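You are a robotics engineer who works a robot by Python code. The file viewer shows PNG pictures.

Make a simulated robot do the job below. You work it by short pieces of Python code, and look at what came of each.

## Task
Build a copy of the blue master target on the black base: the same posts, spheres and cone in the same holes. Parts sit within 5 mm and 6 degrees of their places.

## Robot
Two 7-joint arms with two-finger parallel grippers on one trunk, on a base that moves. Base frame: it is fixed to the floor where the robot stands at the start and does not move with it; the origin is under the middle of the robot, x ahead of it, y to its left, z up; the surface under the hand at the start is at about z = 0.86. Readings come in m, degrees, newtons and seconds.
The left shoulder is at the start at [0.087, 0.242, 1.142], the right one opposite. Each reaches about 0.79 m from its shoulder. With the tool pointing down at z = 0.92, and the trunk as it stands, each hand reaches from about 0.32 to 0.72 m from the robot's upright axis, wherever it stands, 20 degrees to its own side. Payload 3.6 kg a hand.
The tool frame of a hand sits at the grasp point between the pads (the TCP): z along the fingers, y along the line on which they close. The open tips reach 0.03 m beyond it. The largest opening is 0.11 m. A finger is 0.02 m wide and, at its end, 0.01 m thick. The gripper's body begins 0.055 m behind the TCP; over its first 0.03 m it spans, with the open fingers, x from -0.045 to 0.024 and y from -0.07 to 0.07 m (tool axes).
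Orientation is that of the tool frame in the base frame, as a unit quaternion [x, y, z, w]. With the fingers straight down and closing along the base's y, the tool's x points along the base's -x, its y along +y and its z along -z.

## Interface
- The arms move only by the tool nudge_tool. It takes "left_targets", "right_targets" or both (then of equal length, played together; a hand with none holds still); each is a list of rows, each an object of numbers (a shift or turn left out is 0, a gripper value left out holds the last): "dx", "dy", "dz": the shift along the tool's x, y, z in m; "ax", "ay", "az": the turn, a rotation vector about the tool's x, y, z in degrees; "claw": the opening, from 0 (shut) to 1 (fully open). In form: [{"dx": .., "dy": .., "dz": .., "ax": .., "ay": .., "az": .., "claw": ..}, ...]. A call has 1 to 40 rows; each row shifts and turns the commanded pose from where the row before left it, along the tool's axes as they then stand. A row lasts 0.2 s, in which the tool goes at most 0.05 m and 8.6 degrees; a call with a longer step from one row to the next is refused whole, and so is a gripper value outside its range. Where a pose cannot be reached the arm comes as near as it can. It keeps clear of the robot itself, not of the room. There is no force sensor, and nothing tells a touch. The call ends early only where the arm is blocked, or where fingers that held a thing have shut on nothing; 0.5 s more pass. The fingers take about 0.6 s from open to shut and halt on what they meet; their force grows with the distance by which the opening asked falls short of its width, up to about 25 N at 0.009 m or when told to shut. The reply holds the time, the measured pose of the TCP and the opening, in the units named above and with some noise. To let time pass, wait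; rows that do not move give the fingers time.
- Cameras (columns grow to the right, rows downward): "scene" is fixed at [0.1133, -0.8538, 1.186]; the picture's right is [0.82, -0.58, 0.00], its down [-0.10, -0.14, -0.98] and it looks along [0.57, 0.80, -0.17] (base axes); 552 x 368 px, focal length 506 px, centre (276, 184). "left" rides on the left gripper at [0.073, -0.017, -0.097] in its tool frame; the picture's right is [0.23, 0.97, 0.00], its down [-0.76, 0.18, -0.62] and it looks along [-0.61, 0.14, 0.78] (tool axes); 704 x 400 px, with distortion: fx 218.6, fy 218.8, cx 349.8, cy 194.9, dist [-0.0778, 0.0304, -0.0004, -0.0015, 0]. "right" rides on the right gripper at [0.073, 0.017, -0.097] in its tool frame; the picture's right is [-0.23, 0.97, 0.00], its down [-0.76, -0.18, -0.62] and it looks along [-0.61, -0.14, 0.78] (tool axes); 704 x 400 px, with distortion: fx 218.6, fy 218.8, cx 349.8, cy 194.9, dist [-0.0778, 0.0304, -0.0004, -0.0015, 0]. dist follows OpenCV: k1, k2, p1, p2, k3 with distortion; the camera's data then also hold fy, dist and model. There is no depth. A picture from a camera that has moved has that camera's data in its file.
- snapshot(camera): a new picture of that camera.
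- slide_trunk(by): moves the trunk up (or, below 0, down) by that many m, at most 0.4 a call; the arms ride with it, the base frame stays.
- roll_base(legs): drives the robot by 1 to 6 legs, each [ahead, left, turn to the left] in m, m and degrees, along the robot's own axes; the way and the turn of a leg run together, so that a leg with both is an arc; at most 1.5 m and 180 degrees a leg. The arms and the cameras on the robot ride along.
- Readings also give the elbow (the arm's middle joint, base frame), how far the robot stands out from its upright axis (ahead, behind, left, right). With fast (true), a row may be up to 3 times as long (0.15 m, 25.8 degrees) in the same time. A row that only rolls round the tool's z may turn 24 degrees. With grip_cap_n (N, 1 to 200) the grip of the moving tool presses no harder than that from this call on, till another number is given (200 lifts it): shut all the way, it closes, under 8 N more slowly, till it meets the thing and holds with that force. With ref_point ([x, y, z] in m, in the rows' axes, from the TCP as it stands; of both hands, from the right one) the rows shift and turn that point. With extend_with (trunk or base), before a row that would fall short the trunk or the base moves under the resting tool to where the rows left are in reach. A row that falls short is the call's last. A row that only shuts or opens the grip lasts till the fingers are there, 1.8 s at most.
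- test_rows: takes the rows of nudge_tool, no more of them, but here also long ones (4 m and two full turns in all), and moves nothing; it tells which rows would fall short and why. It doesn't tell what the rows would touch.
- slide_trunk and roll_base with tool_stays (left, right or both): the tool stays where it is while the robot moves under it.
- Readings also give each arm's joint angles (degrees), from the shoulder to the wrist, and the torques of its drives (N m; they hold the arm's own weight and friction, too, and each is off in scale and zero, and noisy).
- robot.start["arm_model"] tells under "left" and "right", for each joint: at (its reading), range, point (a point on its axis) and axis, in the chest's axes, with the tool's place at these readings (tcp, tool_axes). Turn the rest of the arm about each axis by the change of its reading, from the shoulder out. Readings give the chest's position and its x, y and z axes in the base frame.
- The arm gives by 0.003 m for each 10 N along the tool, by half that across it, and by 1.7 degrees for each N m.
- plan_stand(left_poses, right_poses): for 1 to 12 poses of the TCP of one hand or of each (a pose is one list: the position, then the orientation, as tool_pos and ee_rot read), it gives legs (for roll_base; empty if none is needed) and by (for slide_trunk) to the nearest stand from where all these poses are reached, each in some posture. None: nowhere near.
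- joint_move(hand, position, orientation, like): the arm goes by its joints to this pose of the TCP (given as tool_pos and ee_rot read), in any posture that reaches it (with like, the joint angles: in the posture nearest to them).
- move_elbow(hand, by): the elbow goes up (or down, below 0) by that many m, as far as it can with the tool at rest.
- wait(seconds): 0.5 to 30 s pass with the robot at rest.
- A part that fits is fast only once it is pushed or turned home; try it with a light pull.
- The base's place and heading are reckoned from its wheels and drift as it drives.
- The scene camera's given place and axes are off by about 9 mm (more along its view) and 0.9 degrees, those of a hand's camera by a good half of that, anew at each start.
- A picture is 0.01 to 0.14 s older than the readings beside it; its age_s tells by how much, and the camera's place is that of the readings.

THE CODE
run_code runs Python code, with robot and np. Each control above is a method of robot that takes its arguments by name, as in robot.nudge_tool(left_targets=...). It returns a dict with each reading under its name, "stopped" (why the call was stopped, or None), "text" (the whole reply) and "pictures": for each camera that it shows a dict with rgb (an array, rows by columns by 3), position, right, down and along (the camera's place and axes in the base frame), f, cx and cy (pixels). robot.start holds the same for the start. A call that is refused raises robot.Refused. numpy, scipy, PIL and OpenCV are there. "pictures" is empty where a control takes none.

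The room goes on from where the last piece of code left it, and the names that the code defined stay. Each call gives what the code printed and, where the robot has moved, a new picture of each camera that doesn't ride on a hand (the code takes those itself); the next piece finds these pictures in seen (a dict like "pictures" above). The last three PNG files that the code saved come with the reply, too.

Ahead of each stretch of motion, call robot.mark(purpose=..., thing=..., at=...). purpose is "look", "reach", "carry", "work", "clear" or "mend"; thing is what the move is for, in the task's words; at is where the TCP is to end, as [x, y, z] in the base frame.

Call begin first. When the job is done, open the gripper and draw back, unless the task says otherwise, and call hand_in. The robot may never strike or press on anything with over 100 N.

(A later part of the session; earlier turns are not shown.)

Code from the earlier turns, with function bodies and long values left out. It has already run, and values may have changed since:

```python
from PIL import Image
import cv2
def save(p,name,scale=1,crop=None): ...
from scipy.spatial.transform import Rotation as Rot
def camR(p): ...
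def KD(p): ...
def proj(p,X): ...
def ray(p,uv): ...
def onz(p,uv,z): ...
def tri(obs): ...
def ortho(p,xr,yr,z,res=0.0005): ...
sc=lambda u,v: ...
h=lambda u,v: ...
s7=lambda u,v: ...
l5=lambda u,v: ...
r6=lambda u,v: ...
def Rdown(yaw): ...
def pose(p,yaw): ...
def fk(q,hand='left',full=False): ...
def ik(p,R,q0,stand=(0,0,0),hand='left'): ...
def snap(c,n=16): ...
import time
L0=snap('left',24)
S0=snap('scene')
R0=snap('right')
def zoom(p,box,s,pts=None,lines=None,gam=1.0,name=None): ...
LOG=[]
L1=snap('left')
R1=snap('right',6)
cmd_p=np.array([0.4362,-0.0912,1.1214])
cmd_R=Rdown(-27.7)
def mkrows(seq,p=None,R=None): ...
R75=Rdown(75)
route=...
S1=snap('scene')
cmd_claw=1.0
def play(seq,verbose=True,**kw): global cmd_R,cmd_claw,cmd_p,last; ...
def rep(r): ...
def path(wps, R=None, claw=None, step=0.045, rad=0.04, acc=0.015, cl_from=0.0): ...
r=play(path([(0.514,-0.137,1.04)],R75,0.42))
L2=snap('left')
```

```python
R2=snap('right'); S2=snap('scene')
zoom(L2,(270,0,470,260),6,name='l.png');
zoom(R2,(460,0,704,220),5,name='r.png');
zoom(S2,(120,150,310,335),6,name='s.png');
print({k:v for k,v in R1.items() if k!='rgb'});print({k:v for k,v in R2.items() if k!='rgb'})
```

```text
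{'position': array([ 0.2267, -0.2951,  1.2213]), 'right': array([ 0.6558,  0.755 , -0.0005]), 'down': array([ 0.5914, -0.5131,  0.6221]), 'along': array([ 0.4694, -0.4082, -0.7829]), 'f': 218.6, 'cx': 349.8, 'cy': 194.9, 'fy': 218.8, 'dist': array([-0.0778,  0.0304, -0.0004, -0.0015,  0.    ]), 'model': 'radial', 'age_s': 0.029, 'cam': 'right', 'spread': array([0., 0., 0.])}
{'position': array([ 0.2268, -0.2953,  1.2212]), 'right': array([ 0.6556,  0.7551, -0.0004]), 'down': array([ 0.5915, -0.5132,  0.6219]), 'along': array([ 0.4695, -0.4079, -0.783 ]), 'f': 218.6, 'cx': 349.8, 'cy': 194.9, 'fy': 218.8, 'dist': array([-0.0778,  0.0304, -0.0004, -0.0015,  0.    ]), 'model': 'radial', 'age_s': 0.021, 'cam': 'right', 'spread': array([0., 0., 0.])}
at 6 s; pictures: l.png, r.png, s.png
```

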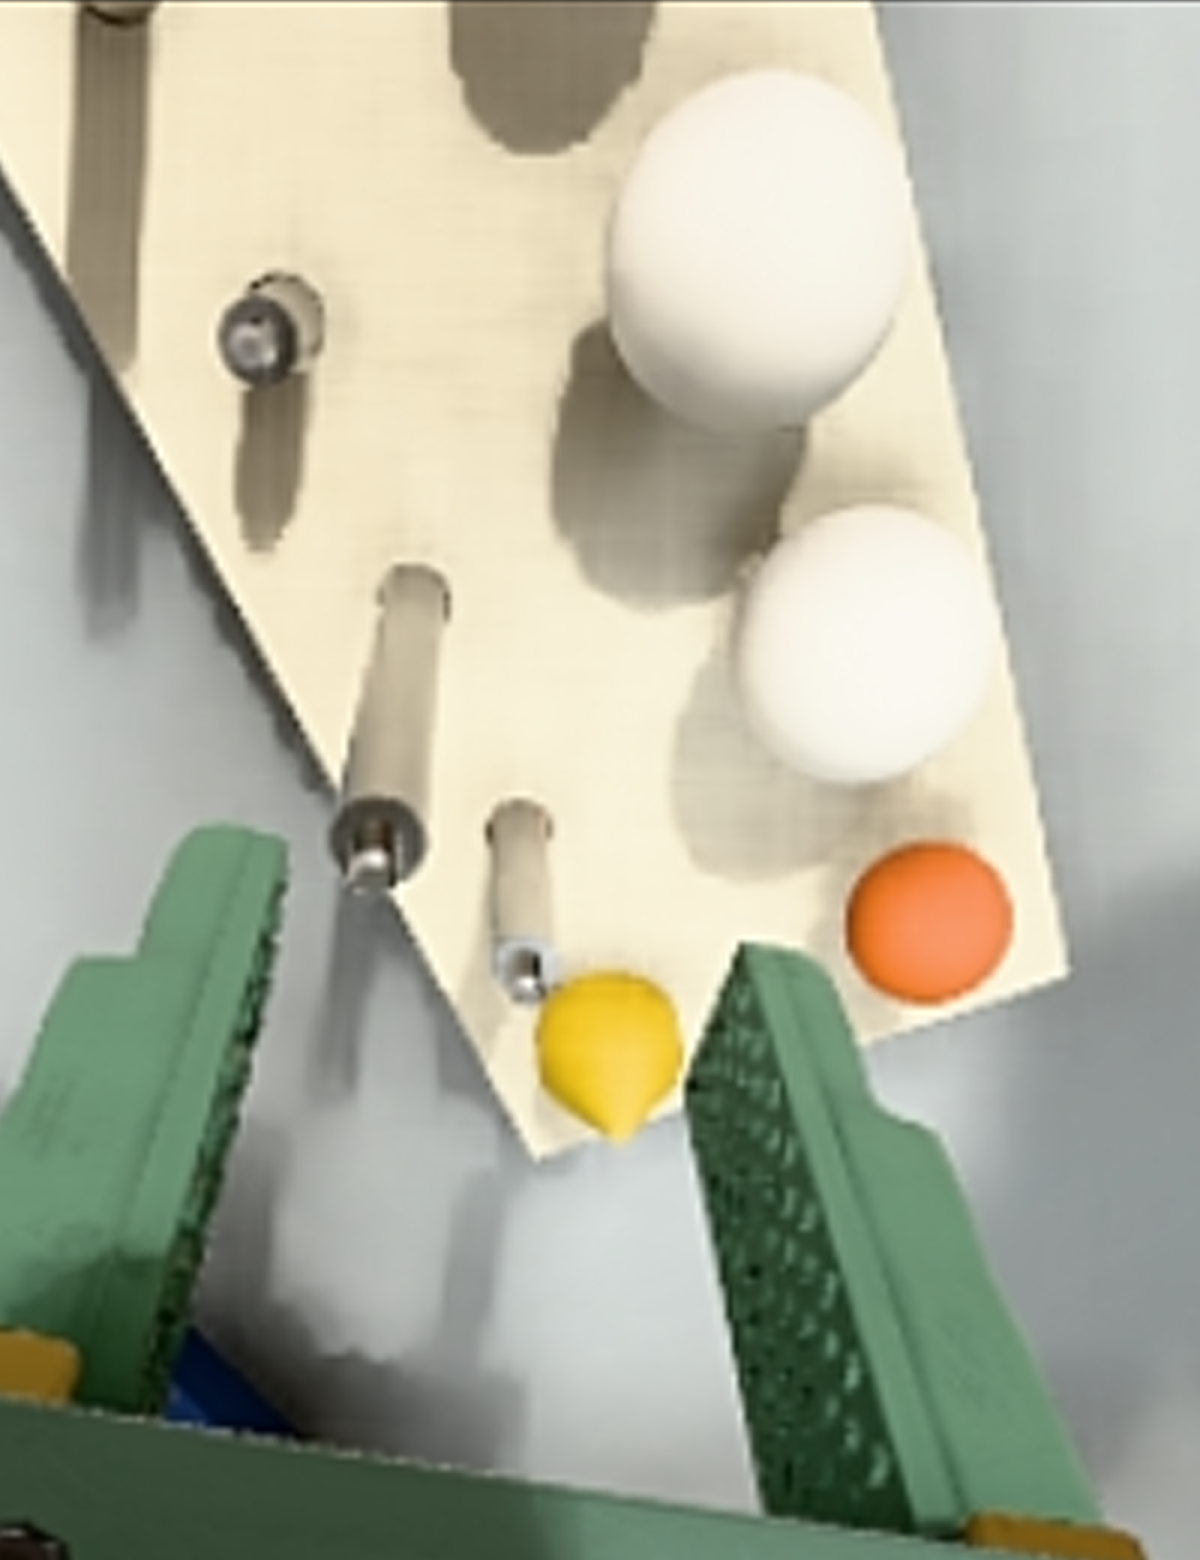

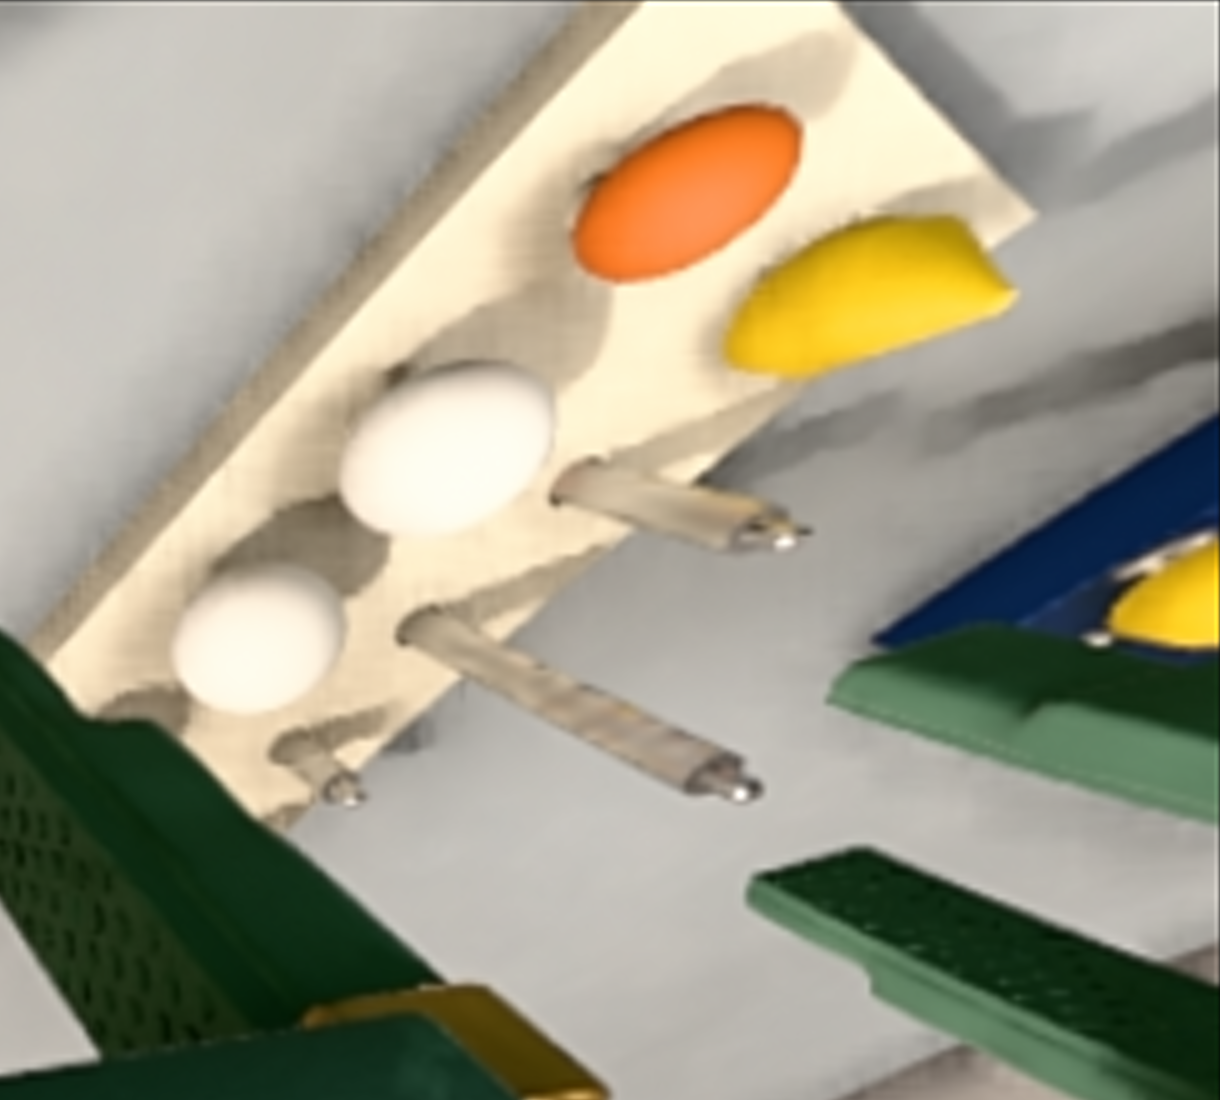

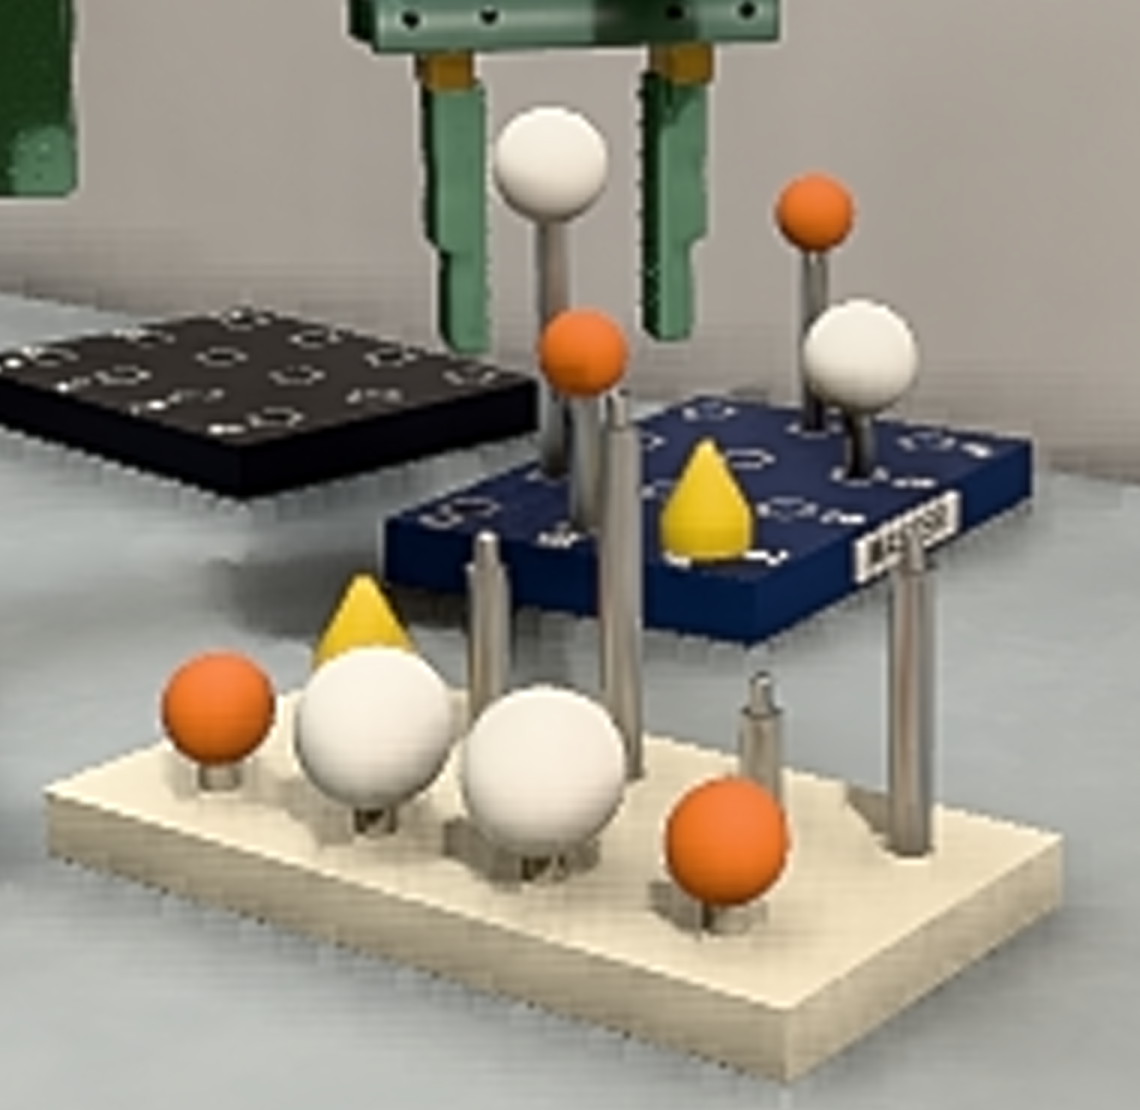

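```python
def orth(M):
    U,_,Vt=np.linalg.svd(M); return U@Vt
def nomR(sg):
    al=np.array([-0.6068,sg*0.1412,0.7822]); al/=np.linalg.norm(al); rt=np.array([sg*0.1412,0.6068,0]); rt/=np.linalg.norm(rt)
    return np.array([rt,np.cross(al,rt),al]).T
RN={'left':nomR(1),'right':nomR(-1)}; TN={'left':np.array([0.073,-0.017,-0.097]),'right':np.array([0.073,0.017,-0.097])}
X={};PR={};V={};OBS=[]
def par(n,m,s):
    X[n]=np.array(m,float).ravel().copy(); PR[n]=(X[n].copy(),np.broadcast_to(np.array(s,float),X[n].shape).copy())
rod=lambda v:cv2.Rodrigues(np.array(v,float))[0]
D2R=np.pi/180
for c in ['left','right']: par('cam_'+c,np.zeros(6),[.004]*3+[.5*D2R]*3)
par('cam_scene',np.zeros(6),[.012]*3+[.9*D2R]*3)
par('odo',np.zeros(3),[.004,.004,.5*D2R])
def addview(n,p,r=None,pre=False):
    c=p['cam']; v=dict(pic=p,cam=c,pre=pre,name=n)
    if c!='scene':
        tR=camR(p)@RN[c].T; tp=p['position']-tR@TN[c]
        if r is not None:
            R2_=Rot.from_quat(r[c+'_ee_rot']).as_matrix()
            v['dis']=np.r_[(np.array(r[c+'_tool_pos'])-tp)*1000,Rot.from_matrix(R2_@tR.T).as_rotvec(degrees=True)].round(2)
            tp=(tp+np.array(r[c+'_tool_pos']))/2; tR=orth(.7*tR+.3*R2_); v['gap']=r[c+'_finger_gap']
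            if 'cmd_p' in r and c=='left': v['cmd_p']=r['cmd_p']; v['cmd_R']=r['cmd_R']
        v['tp']=tp; v['tR']=tR; par('v_'+n,np.zeros(6),[.0004]*3+[.07*D2R]*3)
    V[n]=v
def toolpose(n,X=X):
    v=V[n]; d=X['v_'+n]; p=v['tp']+d[:3]; R=rod(d[3:])@v['tR']
    if v['pre']:
        o=X['odo']; Ro=rod([0,0,o[2]]); p=Ro@p+[o[0],o[1],0]; R=Ro@R
    return p,R
def campose(n,X=X):
    v=V[n]; c=v['cam']; e=X['cam_'+c]
    if c=='scene': return v['pic']['position']+e[:3], camR(v['pic'])@rod(e[3:])
    p,R=toolpose(n,X); return p+R@(TN[c]+e[:3]), R@RN[c]@rod(e[3:])
def cal(n):
    q=dict(V[n]['pic']); o,R=campose(n); q.update(position=o,right=R[:,0],down=R[:,1],along=R[:,2]); return q
def undist(p,uv):
    K,D=KD(p); xy=cv2.undistortPointsIter(np.array(uv,float).reshape(-1,1,2),K,D,None,None,(3,200,1e-9)).reshape(-1,2)
    d=np.c_[xy,np.ones(len(xy))]; return d/np.linalg.norm(d,axis=1)[:,None]
def projc(p,Y):
    K,D=KD(p); x=Y[:,0]/Y[:,2]; y=Y[:,1]/Y[:,2]; r2=x*x+y*y; rad=1+D[0]*r2+D[1]*r2*r2
    return np.stack([K[0,0]*(x*rad+2*D[2]*x*y+D[3]*(r2+2*x*x))+K[0,2],K[1,1]*(y*rad+D[2]*(r2+2*y*y)+2*D[3]*x*y)+K[1,2]],-1)
def pv(n,Pw,X=X):
    o,R=campose(n,X); return projc(V[n]['pic'],(np.atleast_2d(Pw)-o)@R)
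class Trk(dict):
    def __getitem__(s,k): s.used.add(k); return dict.__getitem__(s,k)
def addobs(tag,f):
    t=Trk(X); t.used=set(); f(t)
    OBS[:]=[o for o in OBS if o[0]!=tag]; OBS.append((tag,f,t.used))
def obspt(n,name,g,uv,s=0.5):
    uv=np.array(uv,float); addobs((n,name),lambda X:(pv(n,g(X),X)[0]-uv)/s)
def solve(free=None,it=6,verbose=True):
    global COV,IDX
    names=[k for k in X if free is None or k in free]; IDX={}; N=0
    for k in names: IDX[k]=slice(N,N+len(X[k])); N+=len(X[k])
    for _ in range(it):
        H=np.zeros((N,N)); g=np.zeros(N); cost=0; cnt=0
        for k in names:
            m,s=PR[k]; i=np.arange(N)[IDX[k]]; H[i,i]+=1/s**2; g[i]+=(X[k]-m)/s**2
        for tag,f,used in OBS:
            u=[k for k in used if k in IDX]
            if not u: continue
            r0=f(X); J=[]; ii=[]
            for k in u:
                for j in range(len(X[k])):
                    X[k][j]+=1e-6; J.append((f(X)-r0)/1e-6); X[k][j]-=1e-6; ii.append(IDX[k].start+j)
            J=np.array(J).T; w=1/(1+(r0/getattr(f,'c',2.0))**2)
            H[np.ix_(ii,ii)]+=J.T@(J*w[:,None]); g[ii]+=J.T@(w*r0); cost+=(w*r0*r0).sum(); cnt+=len(r0)
        d=-np.linalg.solve(H,g)
        for k in names: X[k]+=d[IDX[k]]
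        if np.abs(d).max()<1e-5: break
    COV=np.linalg.inv(H)
    if verbose: print('rms',np.sqrt(cost/max(cnt,1)),cnt)
def show(*ks):
    for k in ks: print(k,(X[k]*1000).round(2),'+-',(np.sqrt(np.diag(COV)[IDX[k]])*1000).round(2) if k in IDX else '')
st=robot.start
addview('S0',S0);addview('S2',S2);addview('L0',L0,st,True);addview('R0',R0,st,True);addview('L1',L1,LOG[0]);addview('L2',L2,LOG[1]);addview('R2',R2,LOG[1])
for n in V: print(n,V[n].get('dis'))
Z=lambda x0,y0,s:(lambda u,v:(x0+(u+.5)/s-.5,y0+(v+.5)/s-.5))
par('tray',[.482,-.151,.881,21.5*D2R,.06,.127],[.05,.05,.05,.1,.02,.02])
def trayc(a,b,dz=0): return lambda X:X['tray'][:3]+rod([0,0,X['tray'][3]])@np.array([a*X['tray'][4],b*X['tray'][5],dz])
for n,p in dict(o1=[.4194,-.0809,.9053],w1=[.4405,-.1364,.9126],w2=[.4621,-.191,.9128],o2=[.4839,-.2452,.9058],p1=[.497,-.0917,.934],p2=[.514,-.1367,.984],p3=[.5322,-.1827,.909],p4=[.5509,-.2285,.959],cone=[.479,-.045,.922],mB1=[.618,.071,.953],mC2=[.644,.142,1.008],mB4=[.765,.15,.975],mA3=[.74,.08,.933]).items(): par(n,p,.05)
par('blk',[.562,.454,.887,11*D2R],[.05,.05,.05,.1]); par('pitch',[.05,.056],.005); par('mas',[.642,.026,.887,117*D2R],[.05,.05,.05,.1])
def hole(nm,b='blk'):
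    i='ABC'.index(nm[0]); j=int(nm[1])-1
    return lambda X:X[b][:3]+rod([0,0,X[b][3]])@np.array([i*X['pitch'][0],-j*X['pitch'][1],0])
G={k:(lambda X,k=k:X[k].copy()) for k in ['o1','w1','w2','o2','p1','p2','p3','p4','cone','mB1','mC2','mB4','mA3']}
for k in ['p1','p2','p3','p4']: G[k+'b']=lambda X,k=k:np.r_[X[k][:2],X['tray'][2]]
G.update(c1=trayc(-1,1),c2=trayc(-1,-1),c3=trayc(1,-1),c4=trayc(1,1))
for a in 'ABC':
    for j in '1234': G[a+j]=hole(a+j); G['h'+a+j]=hole(a+j,'mas')
def many(n,z,s=.5,**kw):
    for k,uv in kw.items(): obspt(n,k,G[k],z(*uv),s)
many('S2',Z(120,150,6),o1=(218,708),w1=(374,727),w2=(544,770),o2=(726,841),p1=(487,566),p2=(618,427),p3=(761,712),p4=(913,571),p4b=(910,851),cone=(362,573),c1=(44,791),c2=(789,1011),c3=(1064,835))
many('S0',s7,A4=(463,414),B4=(578,390),C4=(690,367),B3=(487,368),C3=(596,346),B2=(399,346),C2=(507,324),A2=(283,368),hC1=(690,522),hC4=(967,408),hA4=(1220,444),hA2=(1057,524),hA3=(1141,483),hB4=(1089,429),mB1=(820,341),mC2=(782,121),mA3=(1144,345),mB4=(1091,178))
many('L0',l5,A4=(817,268),B4=(797,353),C4=(779,427),B3=(921,355),C3=(895,428),A3=(950,271),C2=(1010,429),hC1=(410,202),hB2=(336,318),hC3=(486,384),hC2=(450,299),mB1=(251,345))
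many('L0',h,.8,o1=(386,160),w1=(298,177),c1=(438,95),c2=(80,150))
many('R0',r6,o1=(836,322),w1=(621,464),w2=(427,583),o2=(257,672),c1=(914,97),c2=(98,627),p1=(830,672),p2=(690,882),p3=(504,778),p4=(364,968))
many('R0',h,.8,A4=(1249,326),B4=(1230,369),C4=(1214,405),B3=(1316,348),C3=(1291,387),A3=(1348,300))
many('L1',Z(250,30,6),o1=(642,319),w1=(429,490),w2=(246,635),c1=(713,56),c4=(986,538),c3=(272,1000),p1=(676,708),p2=(497,942),p3=(380,860),p4=(212,1058),p2b=(525,722),p4b=(272,897))
many('L1',h,.8,A4=(1202,273),B4=(1189,322),C4=(1177,365),A3=(1305,238),B3=(1278,294),C3=(1256,343),C2=(1357,315),hC1=(984,321),hC4=(1037,427),mC2=(1094,458))
many('L2',Z(270,0,6),o1=(929,922),w1=(866,644),w2=(759,254),c1=(1070,971),c4=(537,1162),p1=(522,959),p2=(378,840),p3=(258,339),p1b=(519,826),p2b=(413,598),p3b=(285,316),cone=(620,1142))
many('R2',Z(460,0,5),.7,o1=(684,193),w1=(446,449),w2=(257,638),c4=(1037,214),p1=(762,531),p2=(716,776),p3=(341,787),p2b=(424,625),p1b=(580,481))
par('fing',[.03,.01,0],[.001,.0005,.0005])
def fpt(n,sx,sy): 
    def g(X):
        p,R=toolpose(n,X); f=X['fing']; return p+R@np.array([sx*f[1],sy*(V[n]['gap']/2+f[2]),f[0]])
    return g
za=Z(170,110,7); zb=Z(410,150,7); zc=Z(270,0,6)
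obspt('L0','f1',fpt('L0',1,-1),za(659,128));obspt('L0','f2',fpt('L0',-1,-1),za(659,330));obspt('L0','f3',fpt('L0',1,1),zb(198,122));obspt('L0','f4',fpt('L0',-1,1),zb(113,280))
obspt('L2','f1',fpt('L2',1,-1),zc(290,836));obspt('L2','f3',fpt('L2',1,1),zc(740,940));obspt('L2','f4',fpt('L2',-1,1),zc(684,1090))
solve(it=12); show(*X.keys())
for tag,f,u in OBS:
    if np.abs(f(X)).max()>1.5: print(tag,f(X))
```

```text
S0 None
S2 None
L0 [-0.55  0.36  0.42  0.04  0.05 -0.04]
R0 [-0.22  0.14  0.96  0.06  0.06 -0.05]
L1 [0.7  1.22 0.06 0.14 0.04 0.08]
L2 [ 0.48  0.72 -1.09  0.02 -0.08 -0.04]
R2 [-0.87  0.29 -0.9  -0.12  0.07  0.1 ]
rms 0.43421627390495715 226
cam_left [-4.87 -0.01  5.58 -5.28 -3.41 -7.19] +- [0.55 0.33 1.14 2.5  2.04 2.1 ]
cam_right [-2.95 -4.51  0.96 -5.16 -1.18 -8.42] +- [1.57 1.48 1.61 3.69 2.85 2.74]
cam_scene [  7.5  -16.85   9.03  -4.05  -1.1   -4.09] +- [3.12 4.   2.94 2.66 3.01 2.8 ]
odo [ 0.84 -0.71  2.51] +- [0.92 1.68 2.22]
v_L0 [ 0.03 -0.08 -0.07 -0.35  0.2   0.01] +- [0.38 0.39 0.38 1.11 1.15 1.18]
v_R0 [-0.02  0.07  0.04  0.08 -0.16  0.15] +- [0.38 0.39 0.39 1.14 1.17 1.15]
v_L1 [ 0.03 -0.05  0.19  0.24 -0.12 -0.14] +- [0.36 0.36 0.36 1.12 1.14 1.14]
v_L2 [-0.05  0.2  -0.11  0.44  0.06 -0.33] +- [0.37 0.37 0.38 1.18 1.18 1.16]
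v_R2 [-0.01 -0.13 -0.05 -0.11  0.18 -0.01] +- [0.38 0.38 0.39 1.16 1.16 1.16]
tray [ 494.43 -154.23  879.05  382.41   64.3   129.47] +- [0.54 0.57 1.64 3.28 0.4  0.66]
o1 [428.4  -83.75 902.47] +- [0.58 0.54 1.6 ]
w1 [ 450.47 -139.68  909.5 ] +- [0.54 0.49 1.56]
w2 [ 473.   -194.94  909.14] +- [0.56 0.57 1.6 ]
o2 [ 495.22 -249.54  902.37] +- [1.   1.09 1.75]
p1 [508.22 -94.94 933.02] +- [0.53 0.53 1.54]
p2 [ 526.83 -140.79  982.98] +- [0.49 0.47 1.37]
p3 [ 545.2  -186.7   907.36] +- [0.61 0.57 1.7 ]
p4 [ 563.8  -233.15  956.88] +- [0.86 0.82 1.56]
cone [489.8  -46.89 922.34] +- [0.67 1.31 1.87]
mB1 [630.57  70.29 950.66] +- [1.48 1.38 1.85]
mC2 [ 657.27  143.11 1006.65] +- [2.23 2.32 1.98]
mB4 [776.64 142.61 975.65] +- [26.77 41.31  9.16]
mA3 [751.6   72.25 933.04] +- [27.12 40.51 11.41]
blk [565.93 449.62 885.45 217.96] +- [1.98 3.21 2.26 5.78]
pitch [51.48 55.96] +- [0.41 0.43]
mas [ 653.69   24.62  885.57 2045.64] +- [1.44 1.23 2.02 6.73]
fing [29.65  9.72  0.33] +- [0.94 0.15 0.26]
('L1', 'p1') [0.3721 2.0892]
('L2', 'c4') [-0.6263 -2.313 ]
('L0', 'f3') [ 1.7451 -0.9464]
at 6 s; pictures: none, as the robot has not moved
```

```python
from scipy.ndimage import map_coordinates, gaussian_filter1d
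par('rad',[.016,.022,.006,.003],[.001,.001,.001,.001])
def gmask(n):
    v=V[n]
    if 'mask' not in v:
        a=v['pic']['rgb']; m=((a[...,1]>a[...,0]*1.15+2)&(a[...,1]>a[...,2]*1.05+2)).astype(np.uint8)
        m=cv2.morphologyEx(m,cv2.MORPH_OPEN,np.ones((3,3),np.uint8)); m=cv2.morphologyEx(m,cv2.MORPH_CLOSE,np.ones((5,5),np.uint8))
        yy,xx=np.mgrid[:m.shape[0],:m.shape[1]]
        if v['cam']=='left': m[(yy>212+(xx-160)*.15)&(xx>80)&(xx<590)]=1
        if v['cam']=='right': m[(yy>252-(xx-190)*.14)&(xx>150)&(xx<610)]=1
        m[:2]=1;m[-2:]=1;m[:,:2]=1;m[:,-2:]=1
        v['mask']=cv2.dilate(m,np.ones((5,5),np.uint8))
    return v['mask']
def edges(n,uv,w=2.0,thr=8,mask=True,ridge=False):
    a=V[n]['pic']['rgb']; t=np.gradient(uv,axis=0); t/=np.linalg.norm(t,axis=1)[:,None]+1e-12; nr=np.c_[t[:,1],-t[:,0]]
    s=np.arange(-w-1,w+1.01,.1); P=uv[:,None]+s[None,:,None]*nr[:,None]
    prof=np.stack([cv2.remap(a[...,c].astype(np.float32),P[...,0].astype(np.float32),P[...,1].astype(np.float32),cv2.INTER_LINEAR) for c in range(3)],-1)
    g=np.linalg.norm(gaussian_filter1d(prof,5,axis=1,order=1),axis=-1)*10
    if ridge: g=-gaussian_filter1d(prof.mean(-1),7,axis=1,order=2,truncate=6)*100
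    out=[]; m=gmask(n)
    for i in range(len(uv)):
        x,y=np.round(uv[i]).astype(int)
        if not(2<=x<a.shape[1]-2 and 2<=y<a.shape[0]-2) or (mask and m[y,x]): continue
        k=10+np.argmax(g[i,10:-10])
        if k in(10,len(s)-11) or g[i,k]<thr: continue
        out.append(P[i,k])
    return np.array(out).reshape(-1,2)
EP={}
def eobs(n,name,uv,res,s=.25,neff=12,minn=6,**kw):
    OBS[:]=[o for o in OBS if o[0]!=(n,name)]; EP.pop((n,name),None)
    if np.abs(uv).max()>3000: return 0
    e=edges(n,uv,**kw)
    if len(e)<minn: return 0
    d0=undist(V[n]['pic'],e); EP[(n,name)]=e; k=V[n]['pic']['f']/s; q=np.sqrt(max(1,len(e)/neff))
    def f(X):
        o,R=campose(n,X); return res(X,o,d0@R.T)*k/q
    f.c=2/q; addobs((n,name),f); return len(e)
def basis(a):
    a=a/np.linalg.norm(a); u=np.cross(a,[1,0,0] if abs(a[0])<.9 else [0,1,0]); u/=np.linalg.norm(u); return a,u,np.cross(a,u)
def circ(c,a,r,N=60):
    a,u,v=basis(np.array(a,float)); t=np.linspace(0,2*np.pi,N); return c+r*(np.cos(t)[:,None]*u+np.sin(t)[:,None]*v)
def sil(n,c,r):
    o,_=campose(n); D=np.linalg.norm(c-o); return pv(n,circ(c,c-o,r/np.sqrt(1-(r/D)**2)))
def esph(n,name,g,ri,**kw):
    def res(X,o,d):
        c=g(X)-o; D=np.linalg.norm(c); return np.arccos(d@c/D)-np.arcsin(X['rad'][ri]/D)
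    return eobs(n,name,sil(n,g(X),X['rad'][ri]),res,**kw)
def eline(n,name,ga,gb,**kw):
    def res(X,o,d):
        m=np.cross(ga(X)-o,gb(X)-o); return d@m/np.linalg.norm(m)
    t=np.linspace(.03,.97,60)[:,None]; kw.setdefault('s',.4); kw.setdefault('neff',5)
    return eobs(n,name,pv(n,ga(X)*(1-t)+gb(X)*t),res,**kw)
def ecyl(n,name,ga,gb,ri=2,t0=.1,t1=.9,**kw):
    kw.setdefault('neff',4); tot=0
    for sg in(-1,1):
        def res(X,o,d,sg=sg):
            a=ga(X); ax=gb(X)-a; m=np.cross(d,ax); m/=np.linalg.norm(m,axis=1)[:,None]
            return (m@(a-o)+sg*X['rad'][ri])/np.linalg.norm(a+ax/2-o)
        o,_=campose(n); a=ga(X); b=gb(X); m=np.cross(a-o,b-a); m/=np.linalg.norm(m); t=np.linspace(t0,t1,25)[:,None]
        tot+=eobs(n,name+'s%d'%sg,pv(n,a*(1-t)+b*t+sg*m*X['rad'][ri]),res,**kw)
    return tot
def ecirc(n,name,g,gr,sel=None,**kw):
    def res(X,o,d):
        c=g(X); P=o+d*((c[2]-o[2])/d[:,2])[:,None]; q=P-c; rr=np.linalg.norm(q,axis=1); tg=np.c_[-q[:,1],q[:,0],0*rr]/rr[:,None]
        m=np.cross(d,tg); m/=np.linalg.norm(m,axis=1)[:,None]
        return (rr-gr(X))*np.abs((m*q).sum(1)/rr)/np.linalg.norm(c-o)
    C=circ(g(X),[0,0,1],gr(X),40)
    return eobs(n,name,pv(n,C),res,**kw)
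par('ring',[.0092],.002)
def ering(n,k,**kw):
    kw.setdefault('minn',22); return ecirc(n,k,G[k],lambda X:X['ring'][0],ridge=True,thr=12,neff=8,**kw)
def ov(n,box,s,name=None,lines=None,gam=1,pts=True):
    e=[v for k,v in EP.items() if k[0]==n]
    return zoom(V[n]['pic'],box,s,pts=np.vstack(e) if e and pts else None,lines=lines,name=name,gam=gam)
RI=dict(o1=0,o2=0,w1=1,w2=1,mB1=0,mB4=0,mC2=1,mA3=1)
for it in range(2):
    for n,ks in dict(S2='o1 o2 w1 w2 mB1 mB4 mC2 mA3',L0='o1 o2 w1 mB1',R0='o1 o2 w1 w2',L1='o1 o2 w1 w2 mB1 mC2',L2='o1 w1 w2',R2='o1 w1 w2').items():
        for k in ks.split(): esph(n,k,G[k],RI[k])
    for n,ks in dict(L0='12 23 41',R0='23 41',L1='12 23 41',L2='12 34').items():
        for k in ks.split(): eline(n,'e'+k,G['c'+k[0]],G['c'+k[1]])
    for n,ks in dict(S2='p2 p4',R2='p1 p2',L2='p1 p2').items():
        for k in ks.split(): ecyl(n,k,G[k+'b'],G[k],w=1.5)
    for k in ['p2','p3']: ecirc('L2',k,G[k],lambda X:X['rad'][2],w=1.5,neff=6)
    for n,ks in dict(L0='A4 B4 C4 B3 C3 A3 C2 hC1 hB2',L1='A4 B4 C4 A3 B3 C3 C2 hC1',R0='A4 B4 C4 B3 C3 A3').items():
        for k in ks.split(): ering(n,k)
    solve()
show(*X.keys())
ov('L2',(270,0,470,220),5,'l.png');ov('L1',(250,30,704,270),3,'l1.png');
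```

```text
rms 0.34158144256878425 3283
rms 0.3465981675284477 3321
cam_left [-4.65 -0.28  5.34 -5.72 -1.88 -7.18] +- [0.47 0.29 1.12 1.7  1.82 1.99]
cam_right [-2.92 -3.84 -0.32 -3.63 -2.08 -8.87] +- [1.17 1.19 1.35 2.35 2.16 2.37]
cam_scene [  7.68 -16.8    7.58  -1.74  -1.73  -5.82] +- [2.52 3.07 1.97 1.7  2.7  1.82]
odo [ 0.87 -1.18  3.22] +- [0.81 1.2  1.55]
v_L0 [-0.04 -0.07 -0.1  -0.14  0.2  -0.63] +- [0.37 0.37 0.34 0.94 1.09 1.13]
v_R0 [ 0.05  0.06  0.02  0.02 -0.41  0.63] +- [0.37 0.37 0.37 1.09 1.14 1.1 ]
v_L1 [ 0.06  0.01  0.02 -0.23  0.18  0.4 ] +- [0.34 0.34 0.31 0.99 1.06 1.  ]
v_L2 [-0.03  0.1   0.07  0.56  0.42 -0.17] +- [0.36 0.36 0.35 1.13 1.1  1.02]
v_R2 [-0.06 -0.08 -0.02  0.07  0.42 -0.49] +- [0.37 0.37 0.37 1.11 1.13 1.1 ]
tray [ 494.49 -153.78  879.44  384.52   64.77  129.6 ] +- [0.42 0.42 1.38 2.85 0.29 0.5 ]
o1 [428.53 -83.6  902.58] +- [0.41 0.37 1.3 ]
w1 [ 450.64 -139.17  909.17] +- [0.39 0.35 1.29]
w2 [ 473.23 -194.31  909.28] +- [0.43 0.45 1.29]
o2 [ 495.42 -249.44  902.6 ] +- [0.54 0.62 1.32]
p1 [508.55 -94.19 932.93] +- [0.38 0.43 1.39]
p2 [ 526.84 -140.54  983.53] +- [0.4  0.4  1.21]
p3 [ 545.46 -186.43  907.99] +- [0.52 0.49 1.49]
p4 [ 563.6  -232.59  957.43] +- [0.67 0.72 1.38]
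cone [489.56 -47.2  922.93] +- [0.64 1.22 1.68]
mB1 [629.7   70.37 951.33] +- [0.86 0.86 1.35]
mC2 [ 655.28  141.62 1007.7 ] +- [1.16 1.2  1.32]
mB4 [784.19 155.88 973.71] +- [ 7.64 11.72  2.88]
mA3 [788.41 128.47 920.17] +- [6.37 9.4  2.95]
blk [564.41 448.72 886.43 222.12] +- [1.59 2.34 1.7  3.47]
pitch [51.57 55.83] +- [0.26 0.27]
mas [ 653.39   24.8   886.53 2046.75] +- [1.05 0.84 1.55 4.58]
fing [29.73  9.75  0.44] +- [0.94 0.15 0.25]
rad [15.8  21.68  5.87  3.  ] +- [0.07 0.09 0.05 1.  ]
ring [9.06] +- [0.07]
at 6 s; pictures: l.png, l1.png
```

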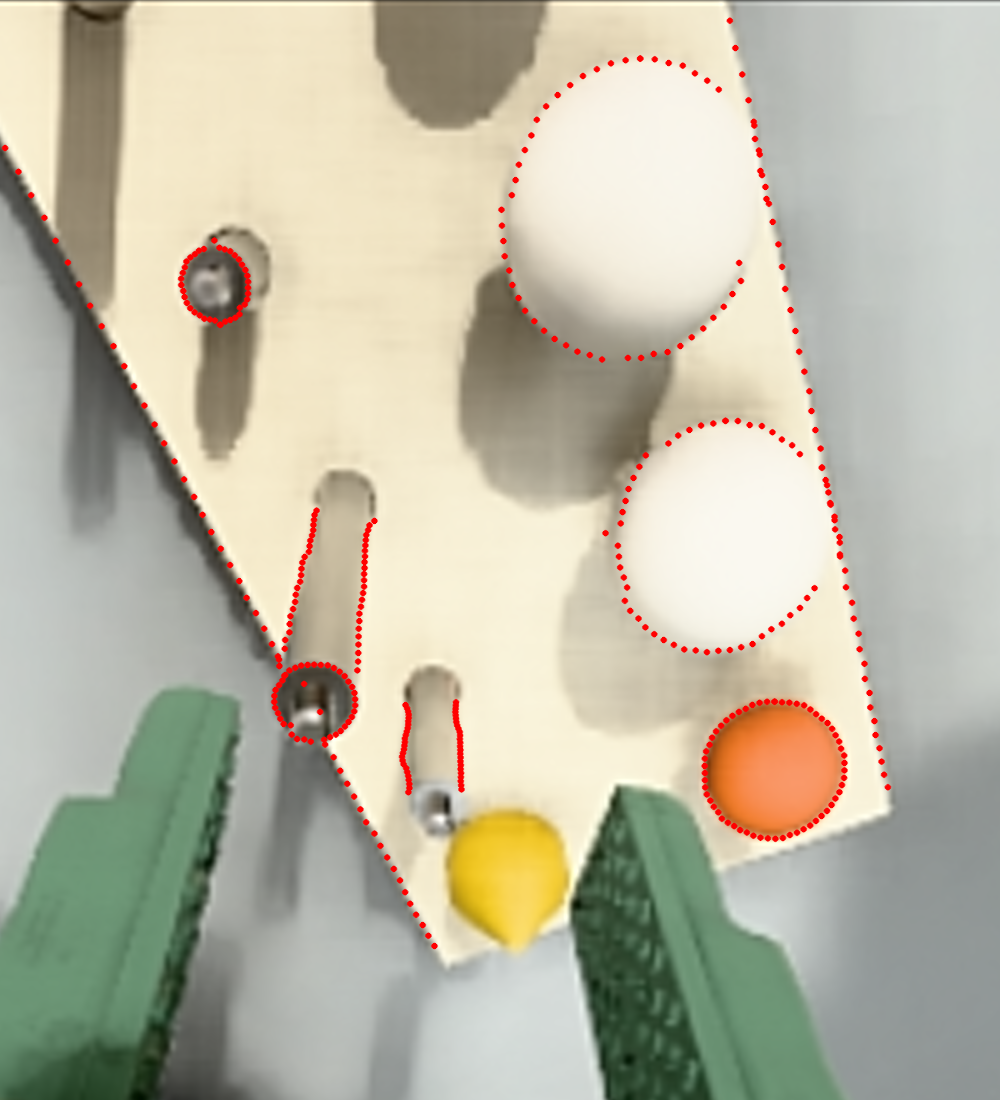

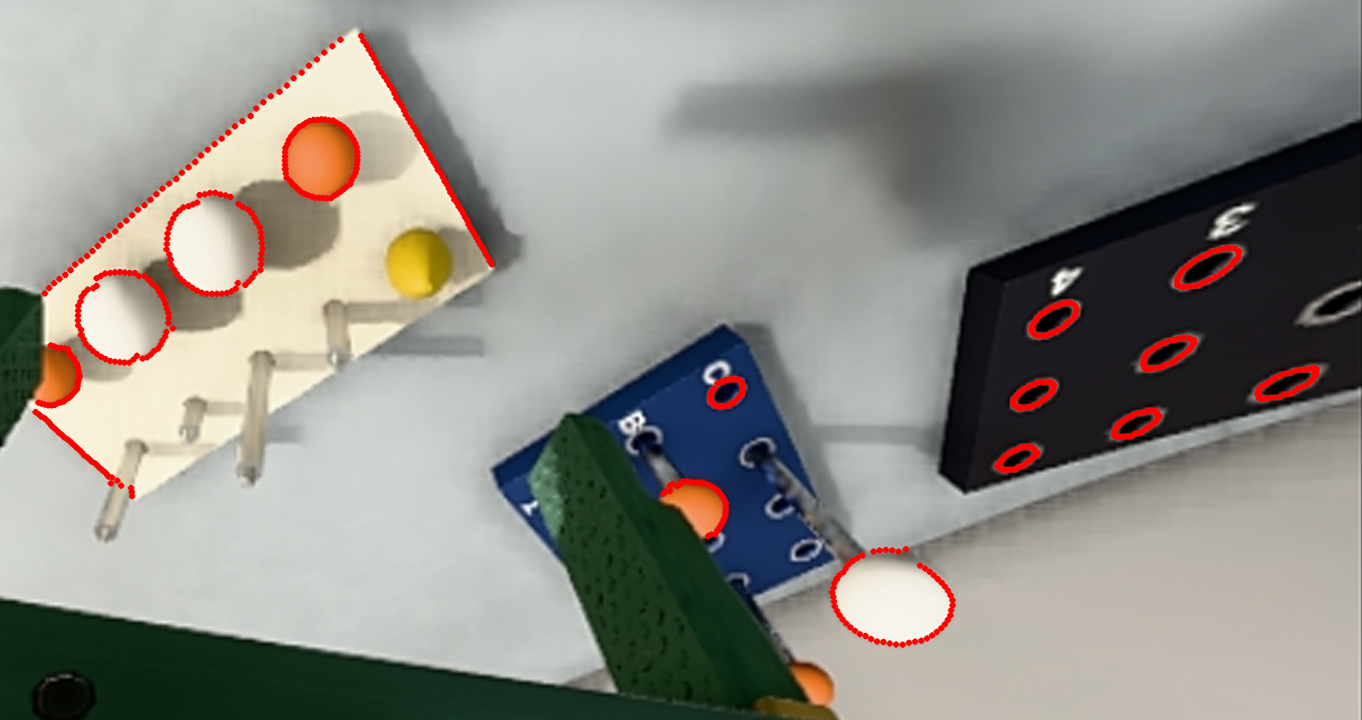

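```python
many('S2',s7,mA3=(1144,345),mB4=(1091,178))
for k in ['B1','C2','A3','B4']: addobs(('tie',k),lambda X,k=k:(X['m'+k][:2]-G['h'+k](X)[:2])/.0004)
solve(); print([(k,round(X['m'+k][2]-X['mas'][2],4)) for k in ['A3','B1','B4','C2']])
NV=[2]
def look(n=12,right=False,scene=False):
    NV[0]+=1; k=NV[0]; addview('L%d'%k,snap('left',n),last)
    if right: addview('R%d'%k,snap('right',n),last)
    if scene: addview('S%d'%k,snap('scene',n))
    v=V['L%d'%k]; print('view L%d'%k,'dis',v['dis'],'err',((v['tp']-cmd_p)*1000).round(2),Rot.from_matrix(v['tR']@cmd_R.T).as_rotvec(degrees=True).round(2))
    return 'L%d'%k
g=X['p2'][:2]+[.0008,.0003]
robot.mark(purpose='reach',thing='longest post in the tray',at=[g[0],g[1],0.965])
play(path([(*g,1.02),(*g,0.965)],step=.02,acc=.008,rad=.015))
n=look(right=True)
def postlines(n,a,b,r=.006):
    o,_=campose(n); m=np.cross(a-o,b-a); m/=np.linalg.norm(m); t=np.linspace(0,1,10)[:,None]
    return [pv(n,a*(1-t)+b*t+s*m*r) for s in(-1,1)]+[pv(n,circ(a,b-a,r)),pv(n,circ(b,b-a,r))]
ov(n,(270,30,500,280),4.5,'l.png',lines=postlines(n,G['p2b'](X),X['p2'])+[sil(n,X[k],X['rad'][RI[k]]) for k in ['o1','w1']]);
ov('R3',(460,0,704,220),4,'r.png');
```

```text
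rms 0.3455988934205207 3214
[('A3', np.float64(0.0469)), ('B1', np.float64(0.0647)), ('B4', np.float64(0.0895)), ('C2', np.float64(0.1209))]
t 7.7 stop None pos [0.5264, -0.1389, 0.9673] err mm [-1.3  1.4  2.3] rot [-0.05  0.25 -0.27] gap 0.0465 
   q [100.3, 32.4, -86.6, 101.9, -127.1, 113.9, -45.6] tau [11.57, 0.83, 6.19, 0.53, -0.22, 0.1, 0.14] chest [0.0904, -0.0507, 1.1439]
view L3 dis [ 1.73  2.01  2.12 -0.04 -0.16  0.02] err [-2.13  0.36  1.24] [-0.02  0.36 -0.29]
at 8 s; pictures: scene, l.png, r.png
```

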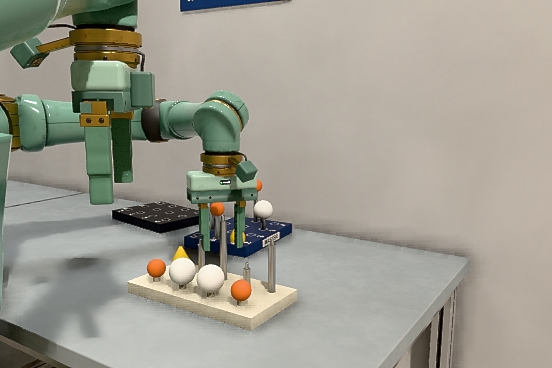

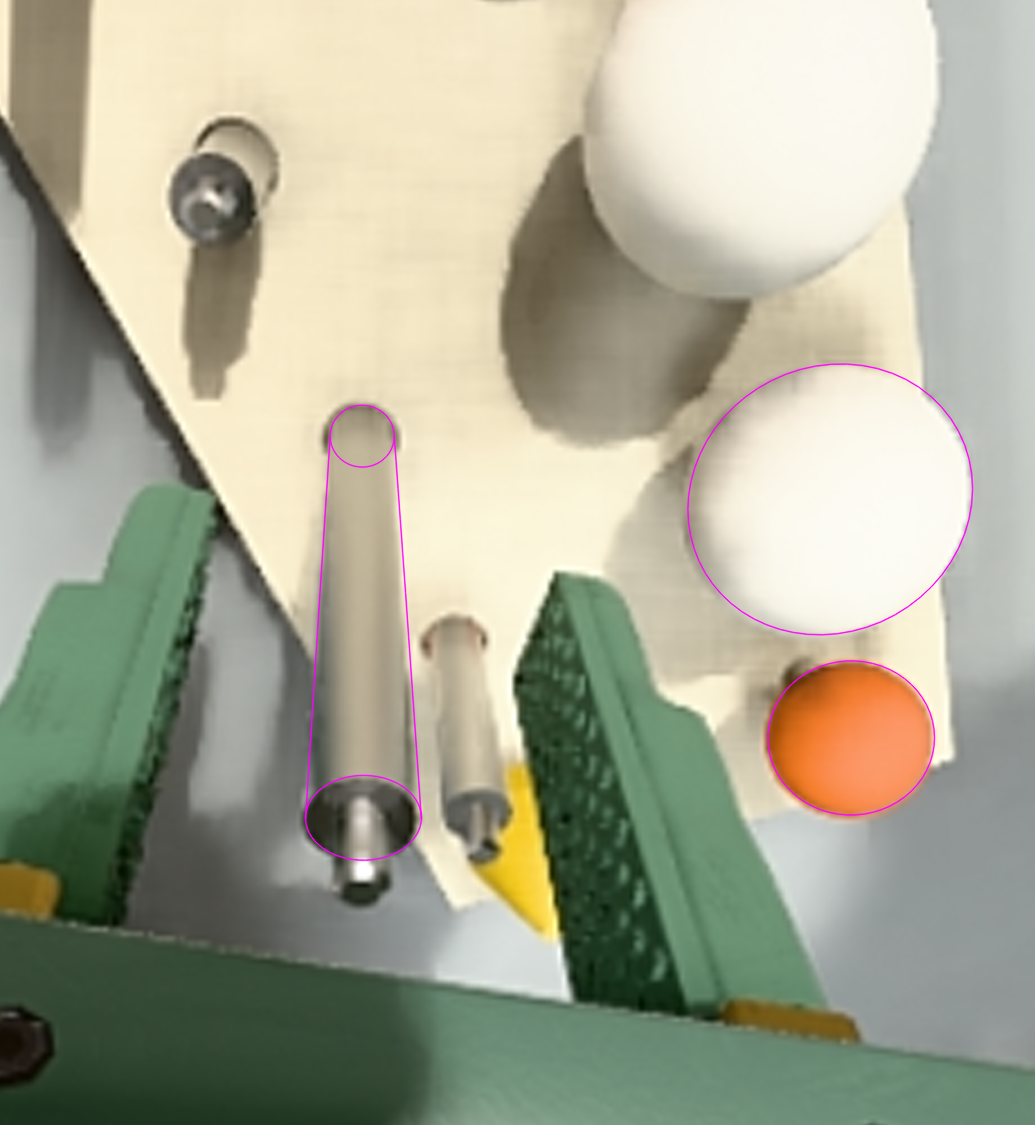

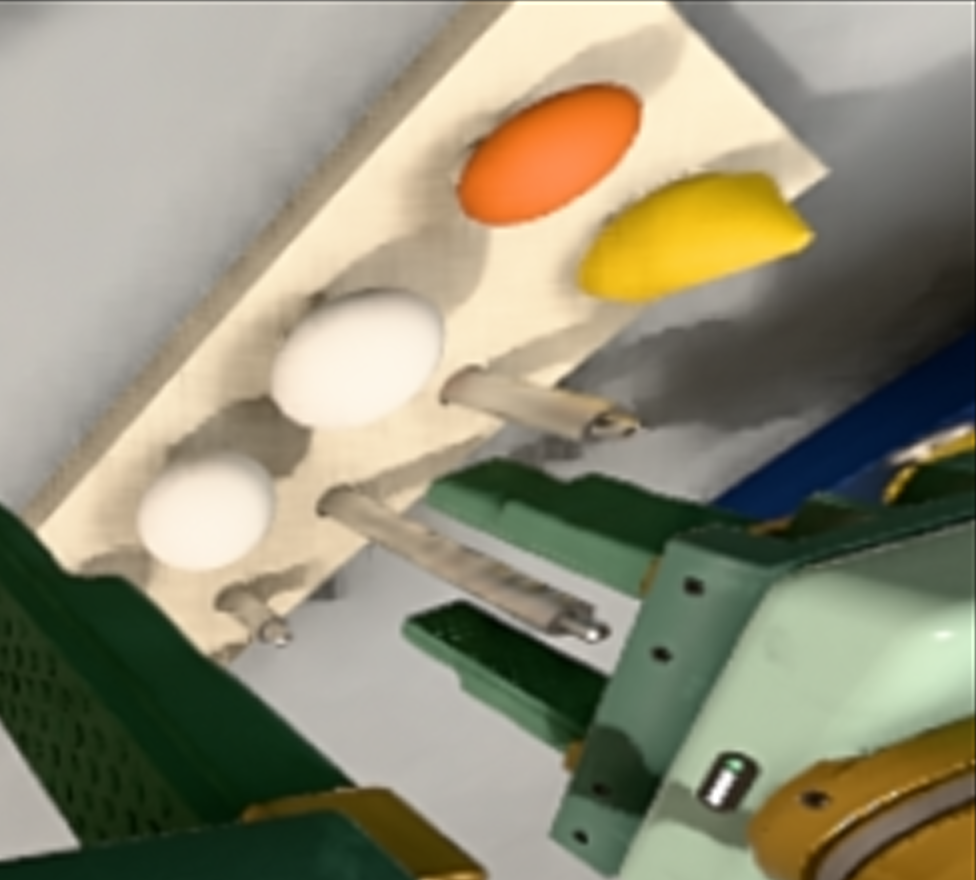

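```python
def setsig():
    for k in PR:
        if k.startswith('v_'): PR[k][1][:3]=.0006
setsig()
INTRAY=set('o1 o2 w1 w2 p1 p2 p3 p4 cone'.split())
def trayfit(n,sph=None,circs=(),cyls=(),lines='12 34',full=True):
    setsig()
    for it in range(2):
        for k in (sph if sph is not None else [k for k in RI if k in INTRAY]): esph(n,k,G[k],RI[k],w=3 if it==0 else 1.5)
        for k in lines.split(): eline(n,'e'+k,G['c'+k[0]],G['c'+k[1]],w=2.5 if it==0 else 1.5)
        for k in cyls: ecyl(n,k,G[k+'b'],G[k],w=2 if it==0 else 1.5,s=.4)
        for k in circs: ecirc(n,k,G[k],lambda X:X['rad'][2],w=2.5 if it==0 else 1.5,neff=6)
        solve(free=['v_'+n],verbose=False)
    if full: solve(it=3)
def intool(n,P):
    p,R=toolpose(n); return R.T@(P-p)
def terr(n):
    p,R=toolpose(n); v=V[n]; return ((p-v['cmd_p'])*1000).round(2), Rot.from_matrix(R@v['cmd_R'].T).as_rotvec(degrees=True).round(2)
t=time.time()
trayfit('L3',circs=['p1','p2','p3'],cyls=['p2'])
show('cam_left','v_L2','v_L3','p2','tray','rad','fing'); print(intool('L3',X['p2'])*1000,intool('L3',G['p2b'](X))*1000,terr('L2'),terr('L3'),time.time()-t)
```

```text
rms 0.34624605758701205 3612
cam_left [-4.62 -0.33  5.42 -6.27 -1.46 -7.35] +- [0.45 0.28 1.11 1.53 1.8  1.97]
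v_L2 [0.08 0.22 0.09 0.77 0.29 0.08] +- [0.39 0.39 0.38 1.06 1.01 0.92]
v_L3 [-0.3  -0.07 -0.13 -0.39  0.42 -0.46] +- [0.39 0.4  0.44 1.09 0.98 0.91]
p2 [ 526.92 -140.46  983.61] +- [0.41 0.44 1.17]
tray [ 494.65 -153.66  879.81  385.11   64.65  129.49] +- [0.42 0.45 1.31 2.76 0.25 0.46]
rad [15.81 21.72  5.88  3.  ] +- [0.06 0.08 0.04 1.  ]
fing [29.73  9.75  0.43] +- [0.94 0.15 0.25]
[  0.0639  -1.6448 -17.5044] [-0.1912 -2.2983 86.2841] (array([-1.16, -0.34, -0.47]), array([-0.02,  0.32, -0.24])) (array([-2.43,  0.29,  1.11]), array([-0.04,  0.39, -0.31])) 0.625605583190918
at 8 s; pictures: none, as the robot has not moved
```

```python
RT=rod([0,-.3*D2R,0])@R75
p=cmd_p+[.0016,-.0004,0]
robot.mark(purpose='reach',thing='longest post in the tray',at=p.tolist())
play([(p,RT,.25),(p,RT,0.0)])
n=look(); trayfit(n,circs=['p3'],full=False); print(terr(n),intool(n,X['p2'])*1000)
ov(n,(270,30,500,280),4,'l0.png',lines=postlines(n,G['p2b'](X),X['p2']));
robot.mark(purpose='carry',thing='longest post',at=[p[0],p[1],1.03])
play(path([(p[0],p[1],1.03)],step=.025,acc=.006))
INTRAY.discard('p2')
n=look(right=True,scene=True); trayfit(n,circs=['p3'],full=False); print(terr(n))
ov(n,(290,70,410,250),6,'l.png',pts=False);
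a=ov('R5',(500,80,704,220),5); b=ov('S5',(150,160,300,300),5); Image.fromarray(np.hstack([a,b])).save('r.png')
```

```text
t 8.4 stop None pos [0.5279, -0.1402, 0.965] err mm [-1.4  0.5  0. ] rot [0.16 0.28 0.05] gap 0.0116 
   q [100.4, 32.1, -86.9, 101.4, -127.4, 114.0, -45.6] tau [11.57, 0.52, 6.31, 0.38, -0.39, 0.03, 0.18] chest [0.0904, -0.0508, 1.1439]
view L4 dis [ 1.39  0.54 -1.25 -0.1   0.01 -0.05] err [-2.06  0.19  0.62] [0.23 0.27 0.08]
(array([-2.06, -0.22,  0.54]), array([0.23, 0.26, 0.  ])) [ -0.4134   0.3917 -18.0608]
t 10.0 stop None pos [0.5266, -0.1405, 1.0306] err mm [-2.7  0.2  0.6] rot [0.23 0.19 0.05] gap 0.0116 
   q [108.7, 31.4, -85.8, 99.5, -123.0, 120.1, -49.3] tau [11.95, -0.05, 5.7, -0.66, -0.24, 0.09, 0.19] chest [0.0904, -0.0508, 1.1439]
view L5 dis [ 0.15  1.01 -0.38 -0.05 -0.04  0.01] err [-2.73 -0.34  0.79] [0.27 0.21 0.04]
(array([-2.23, -0.74,  0.89]), array([ 0.28,  0.21, -0.01]))
at 10 s; pictures: scene, l0.png, l.png, r.png
```

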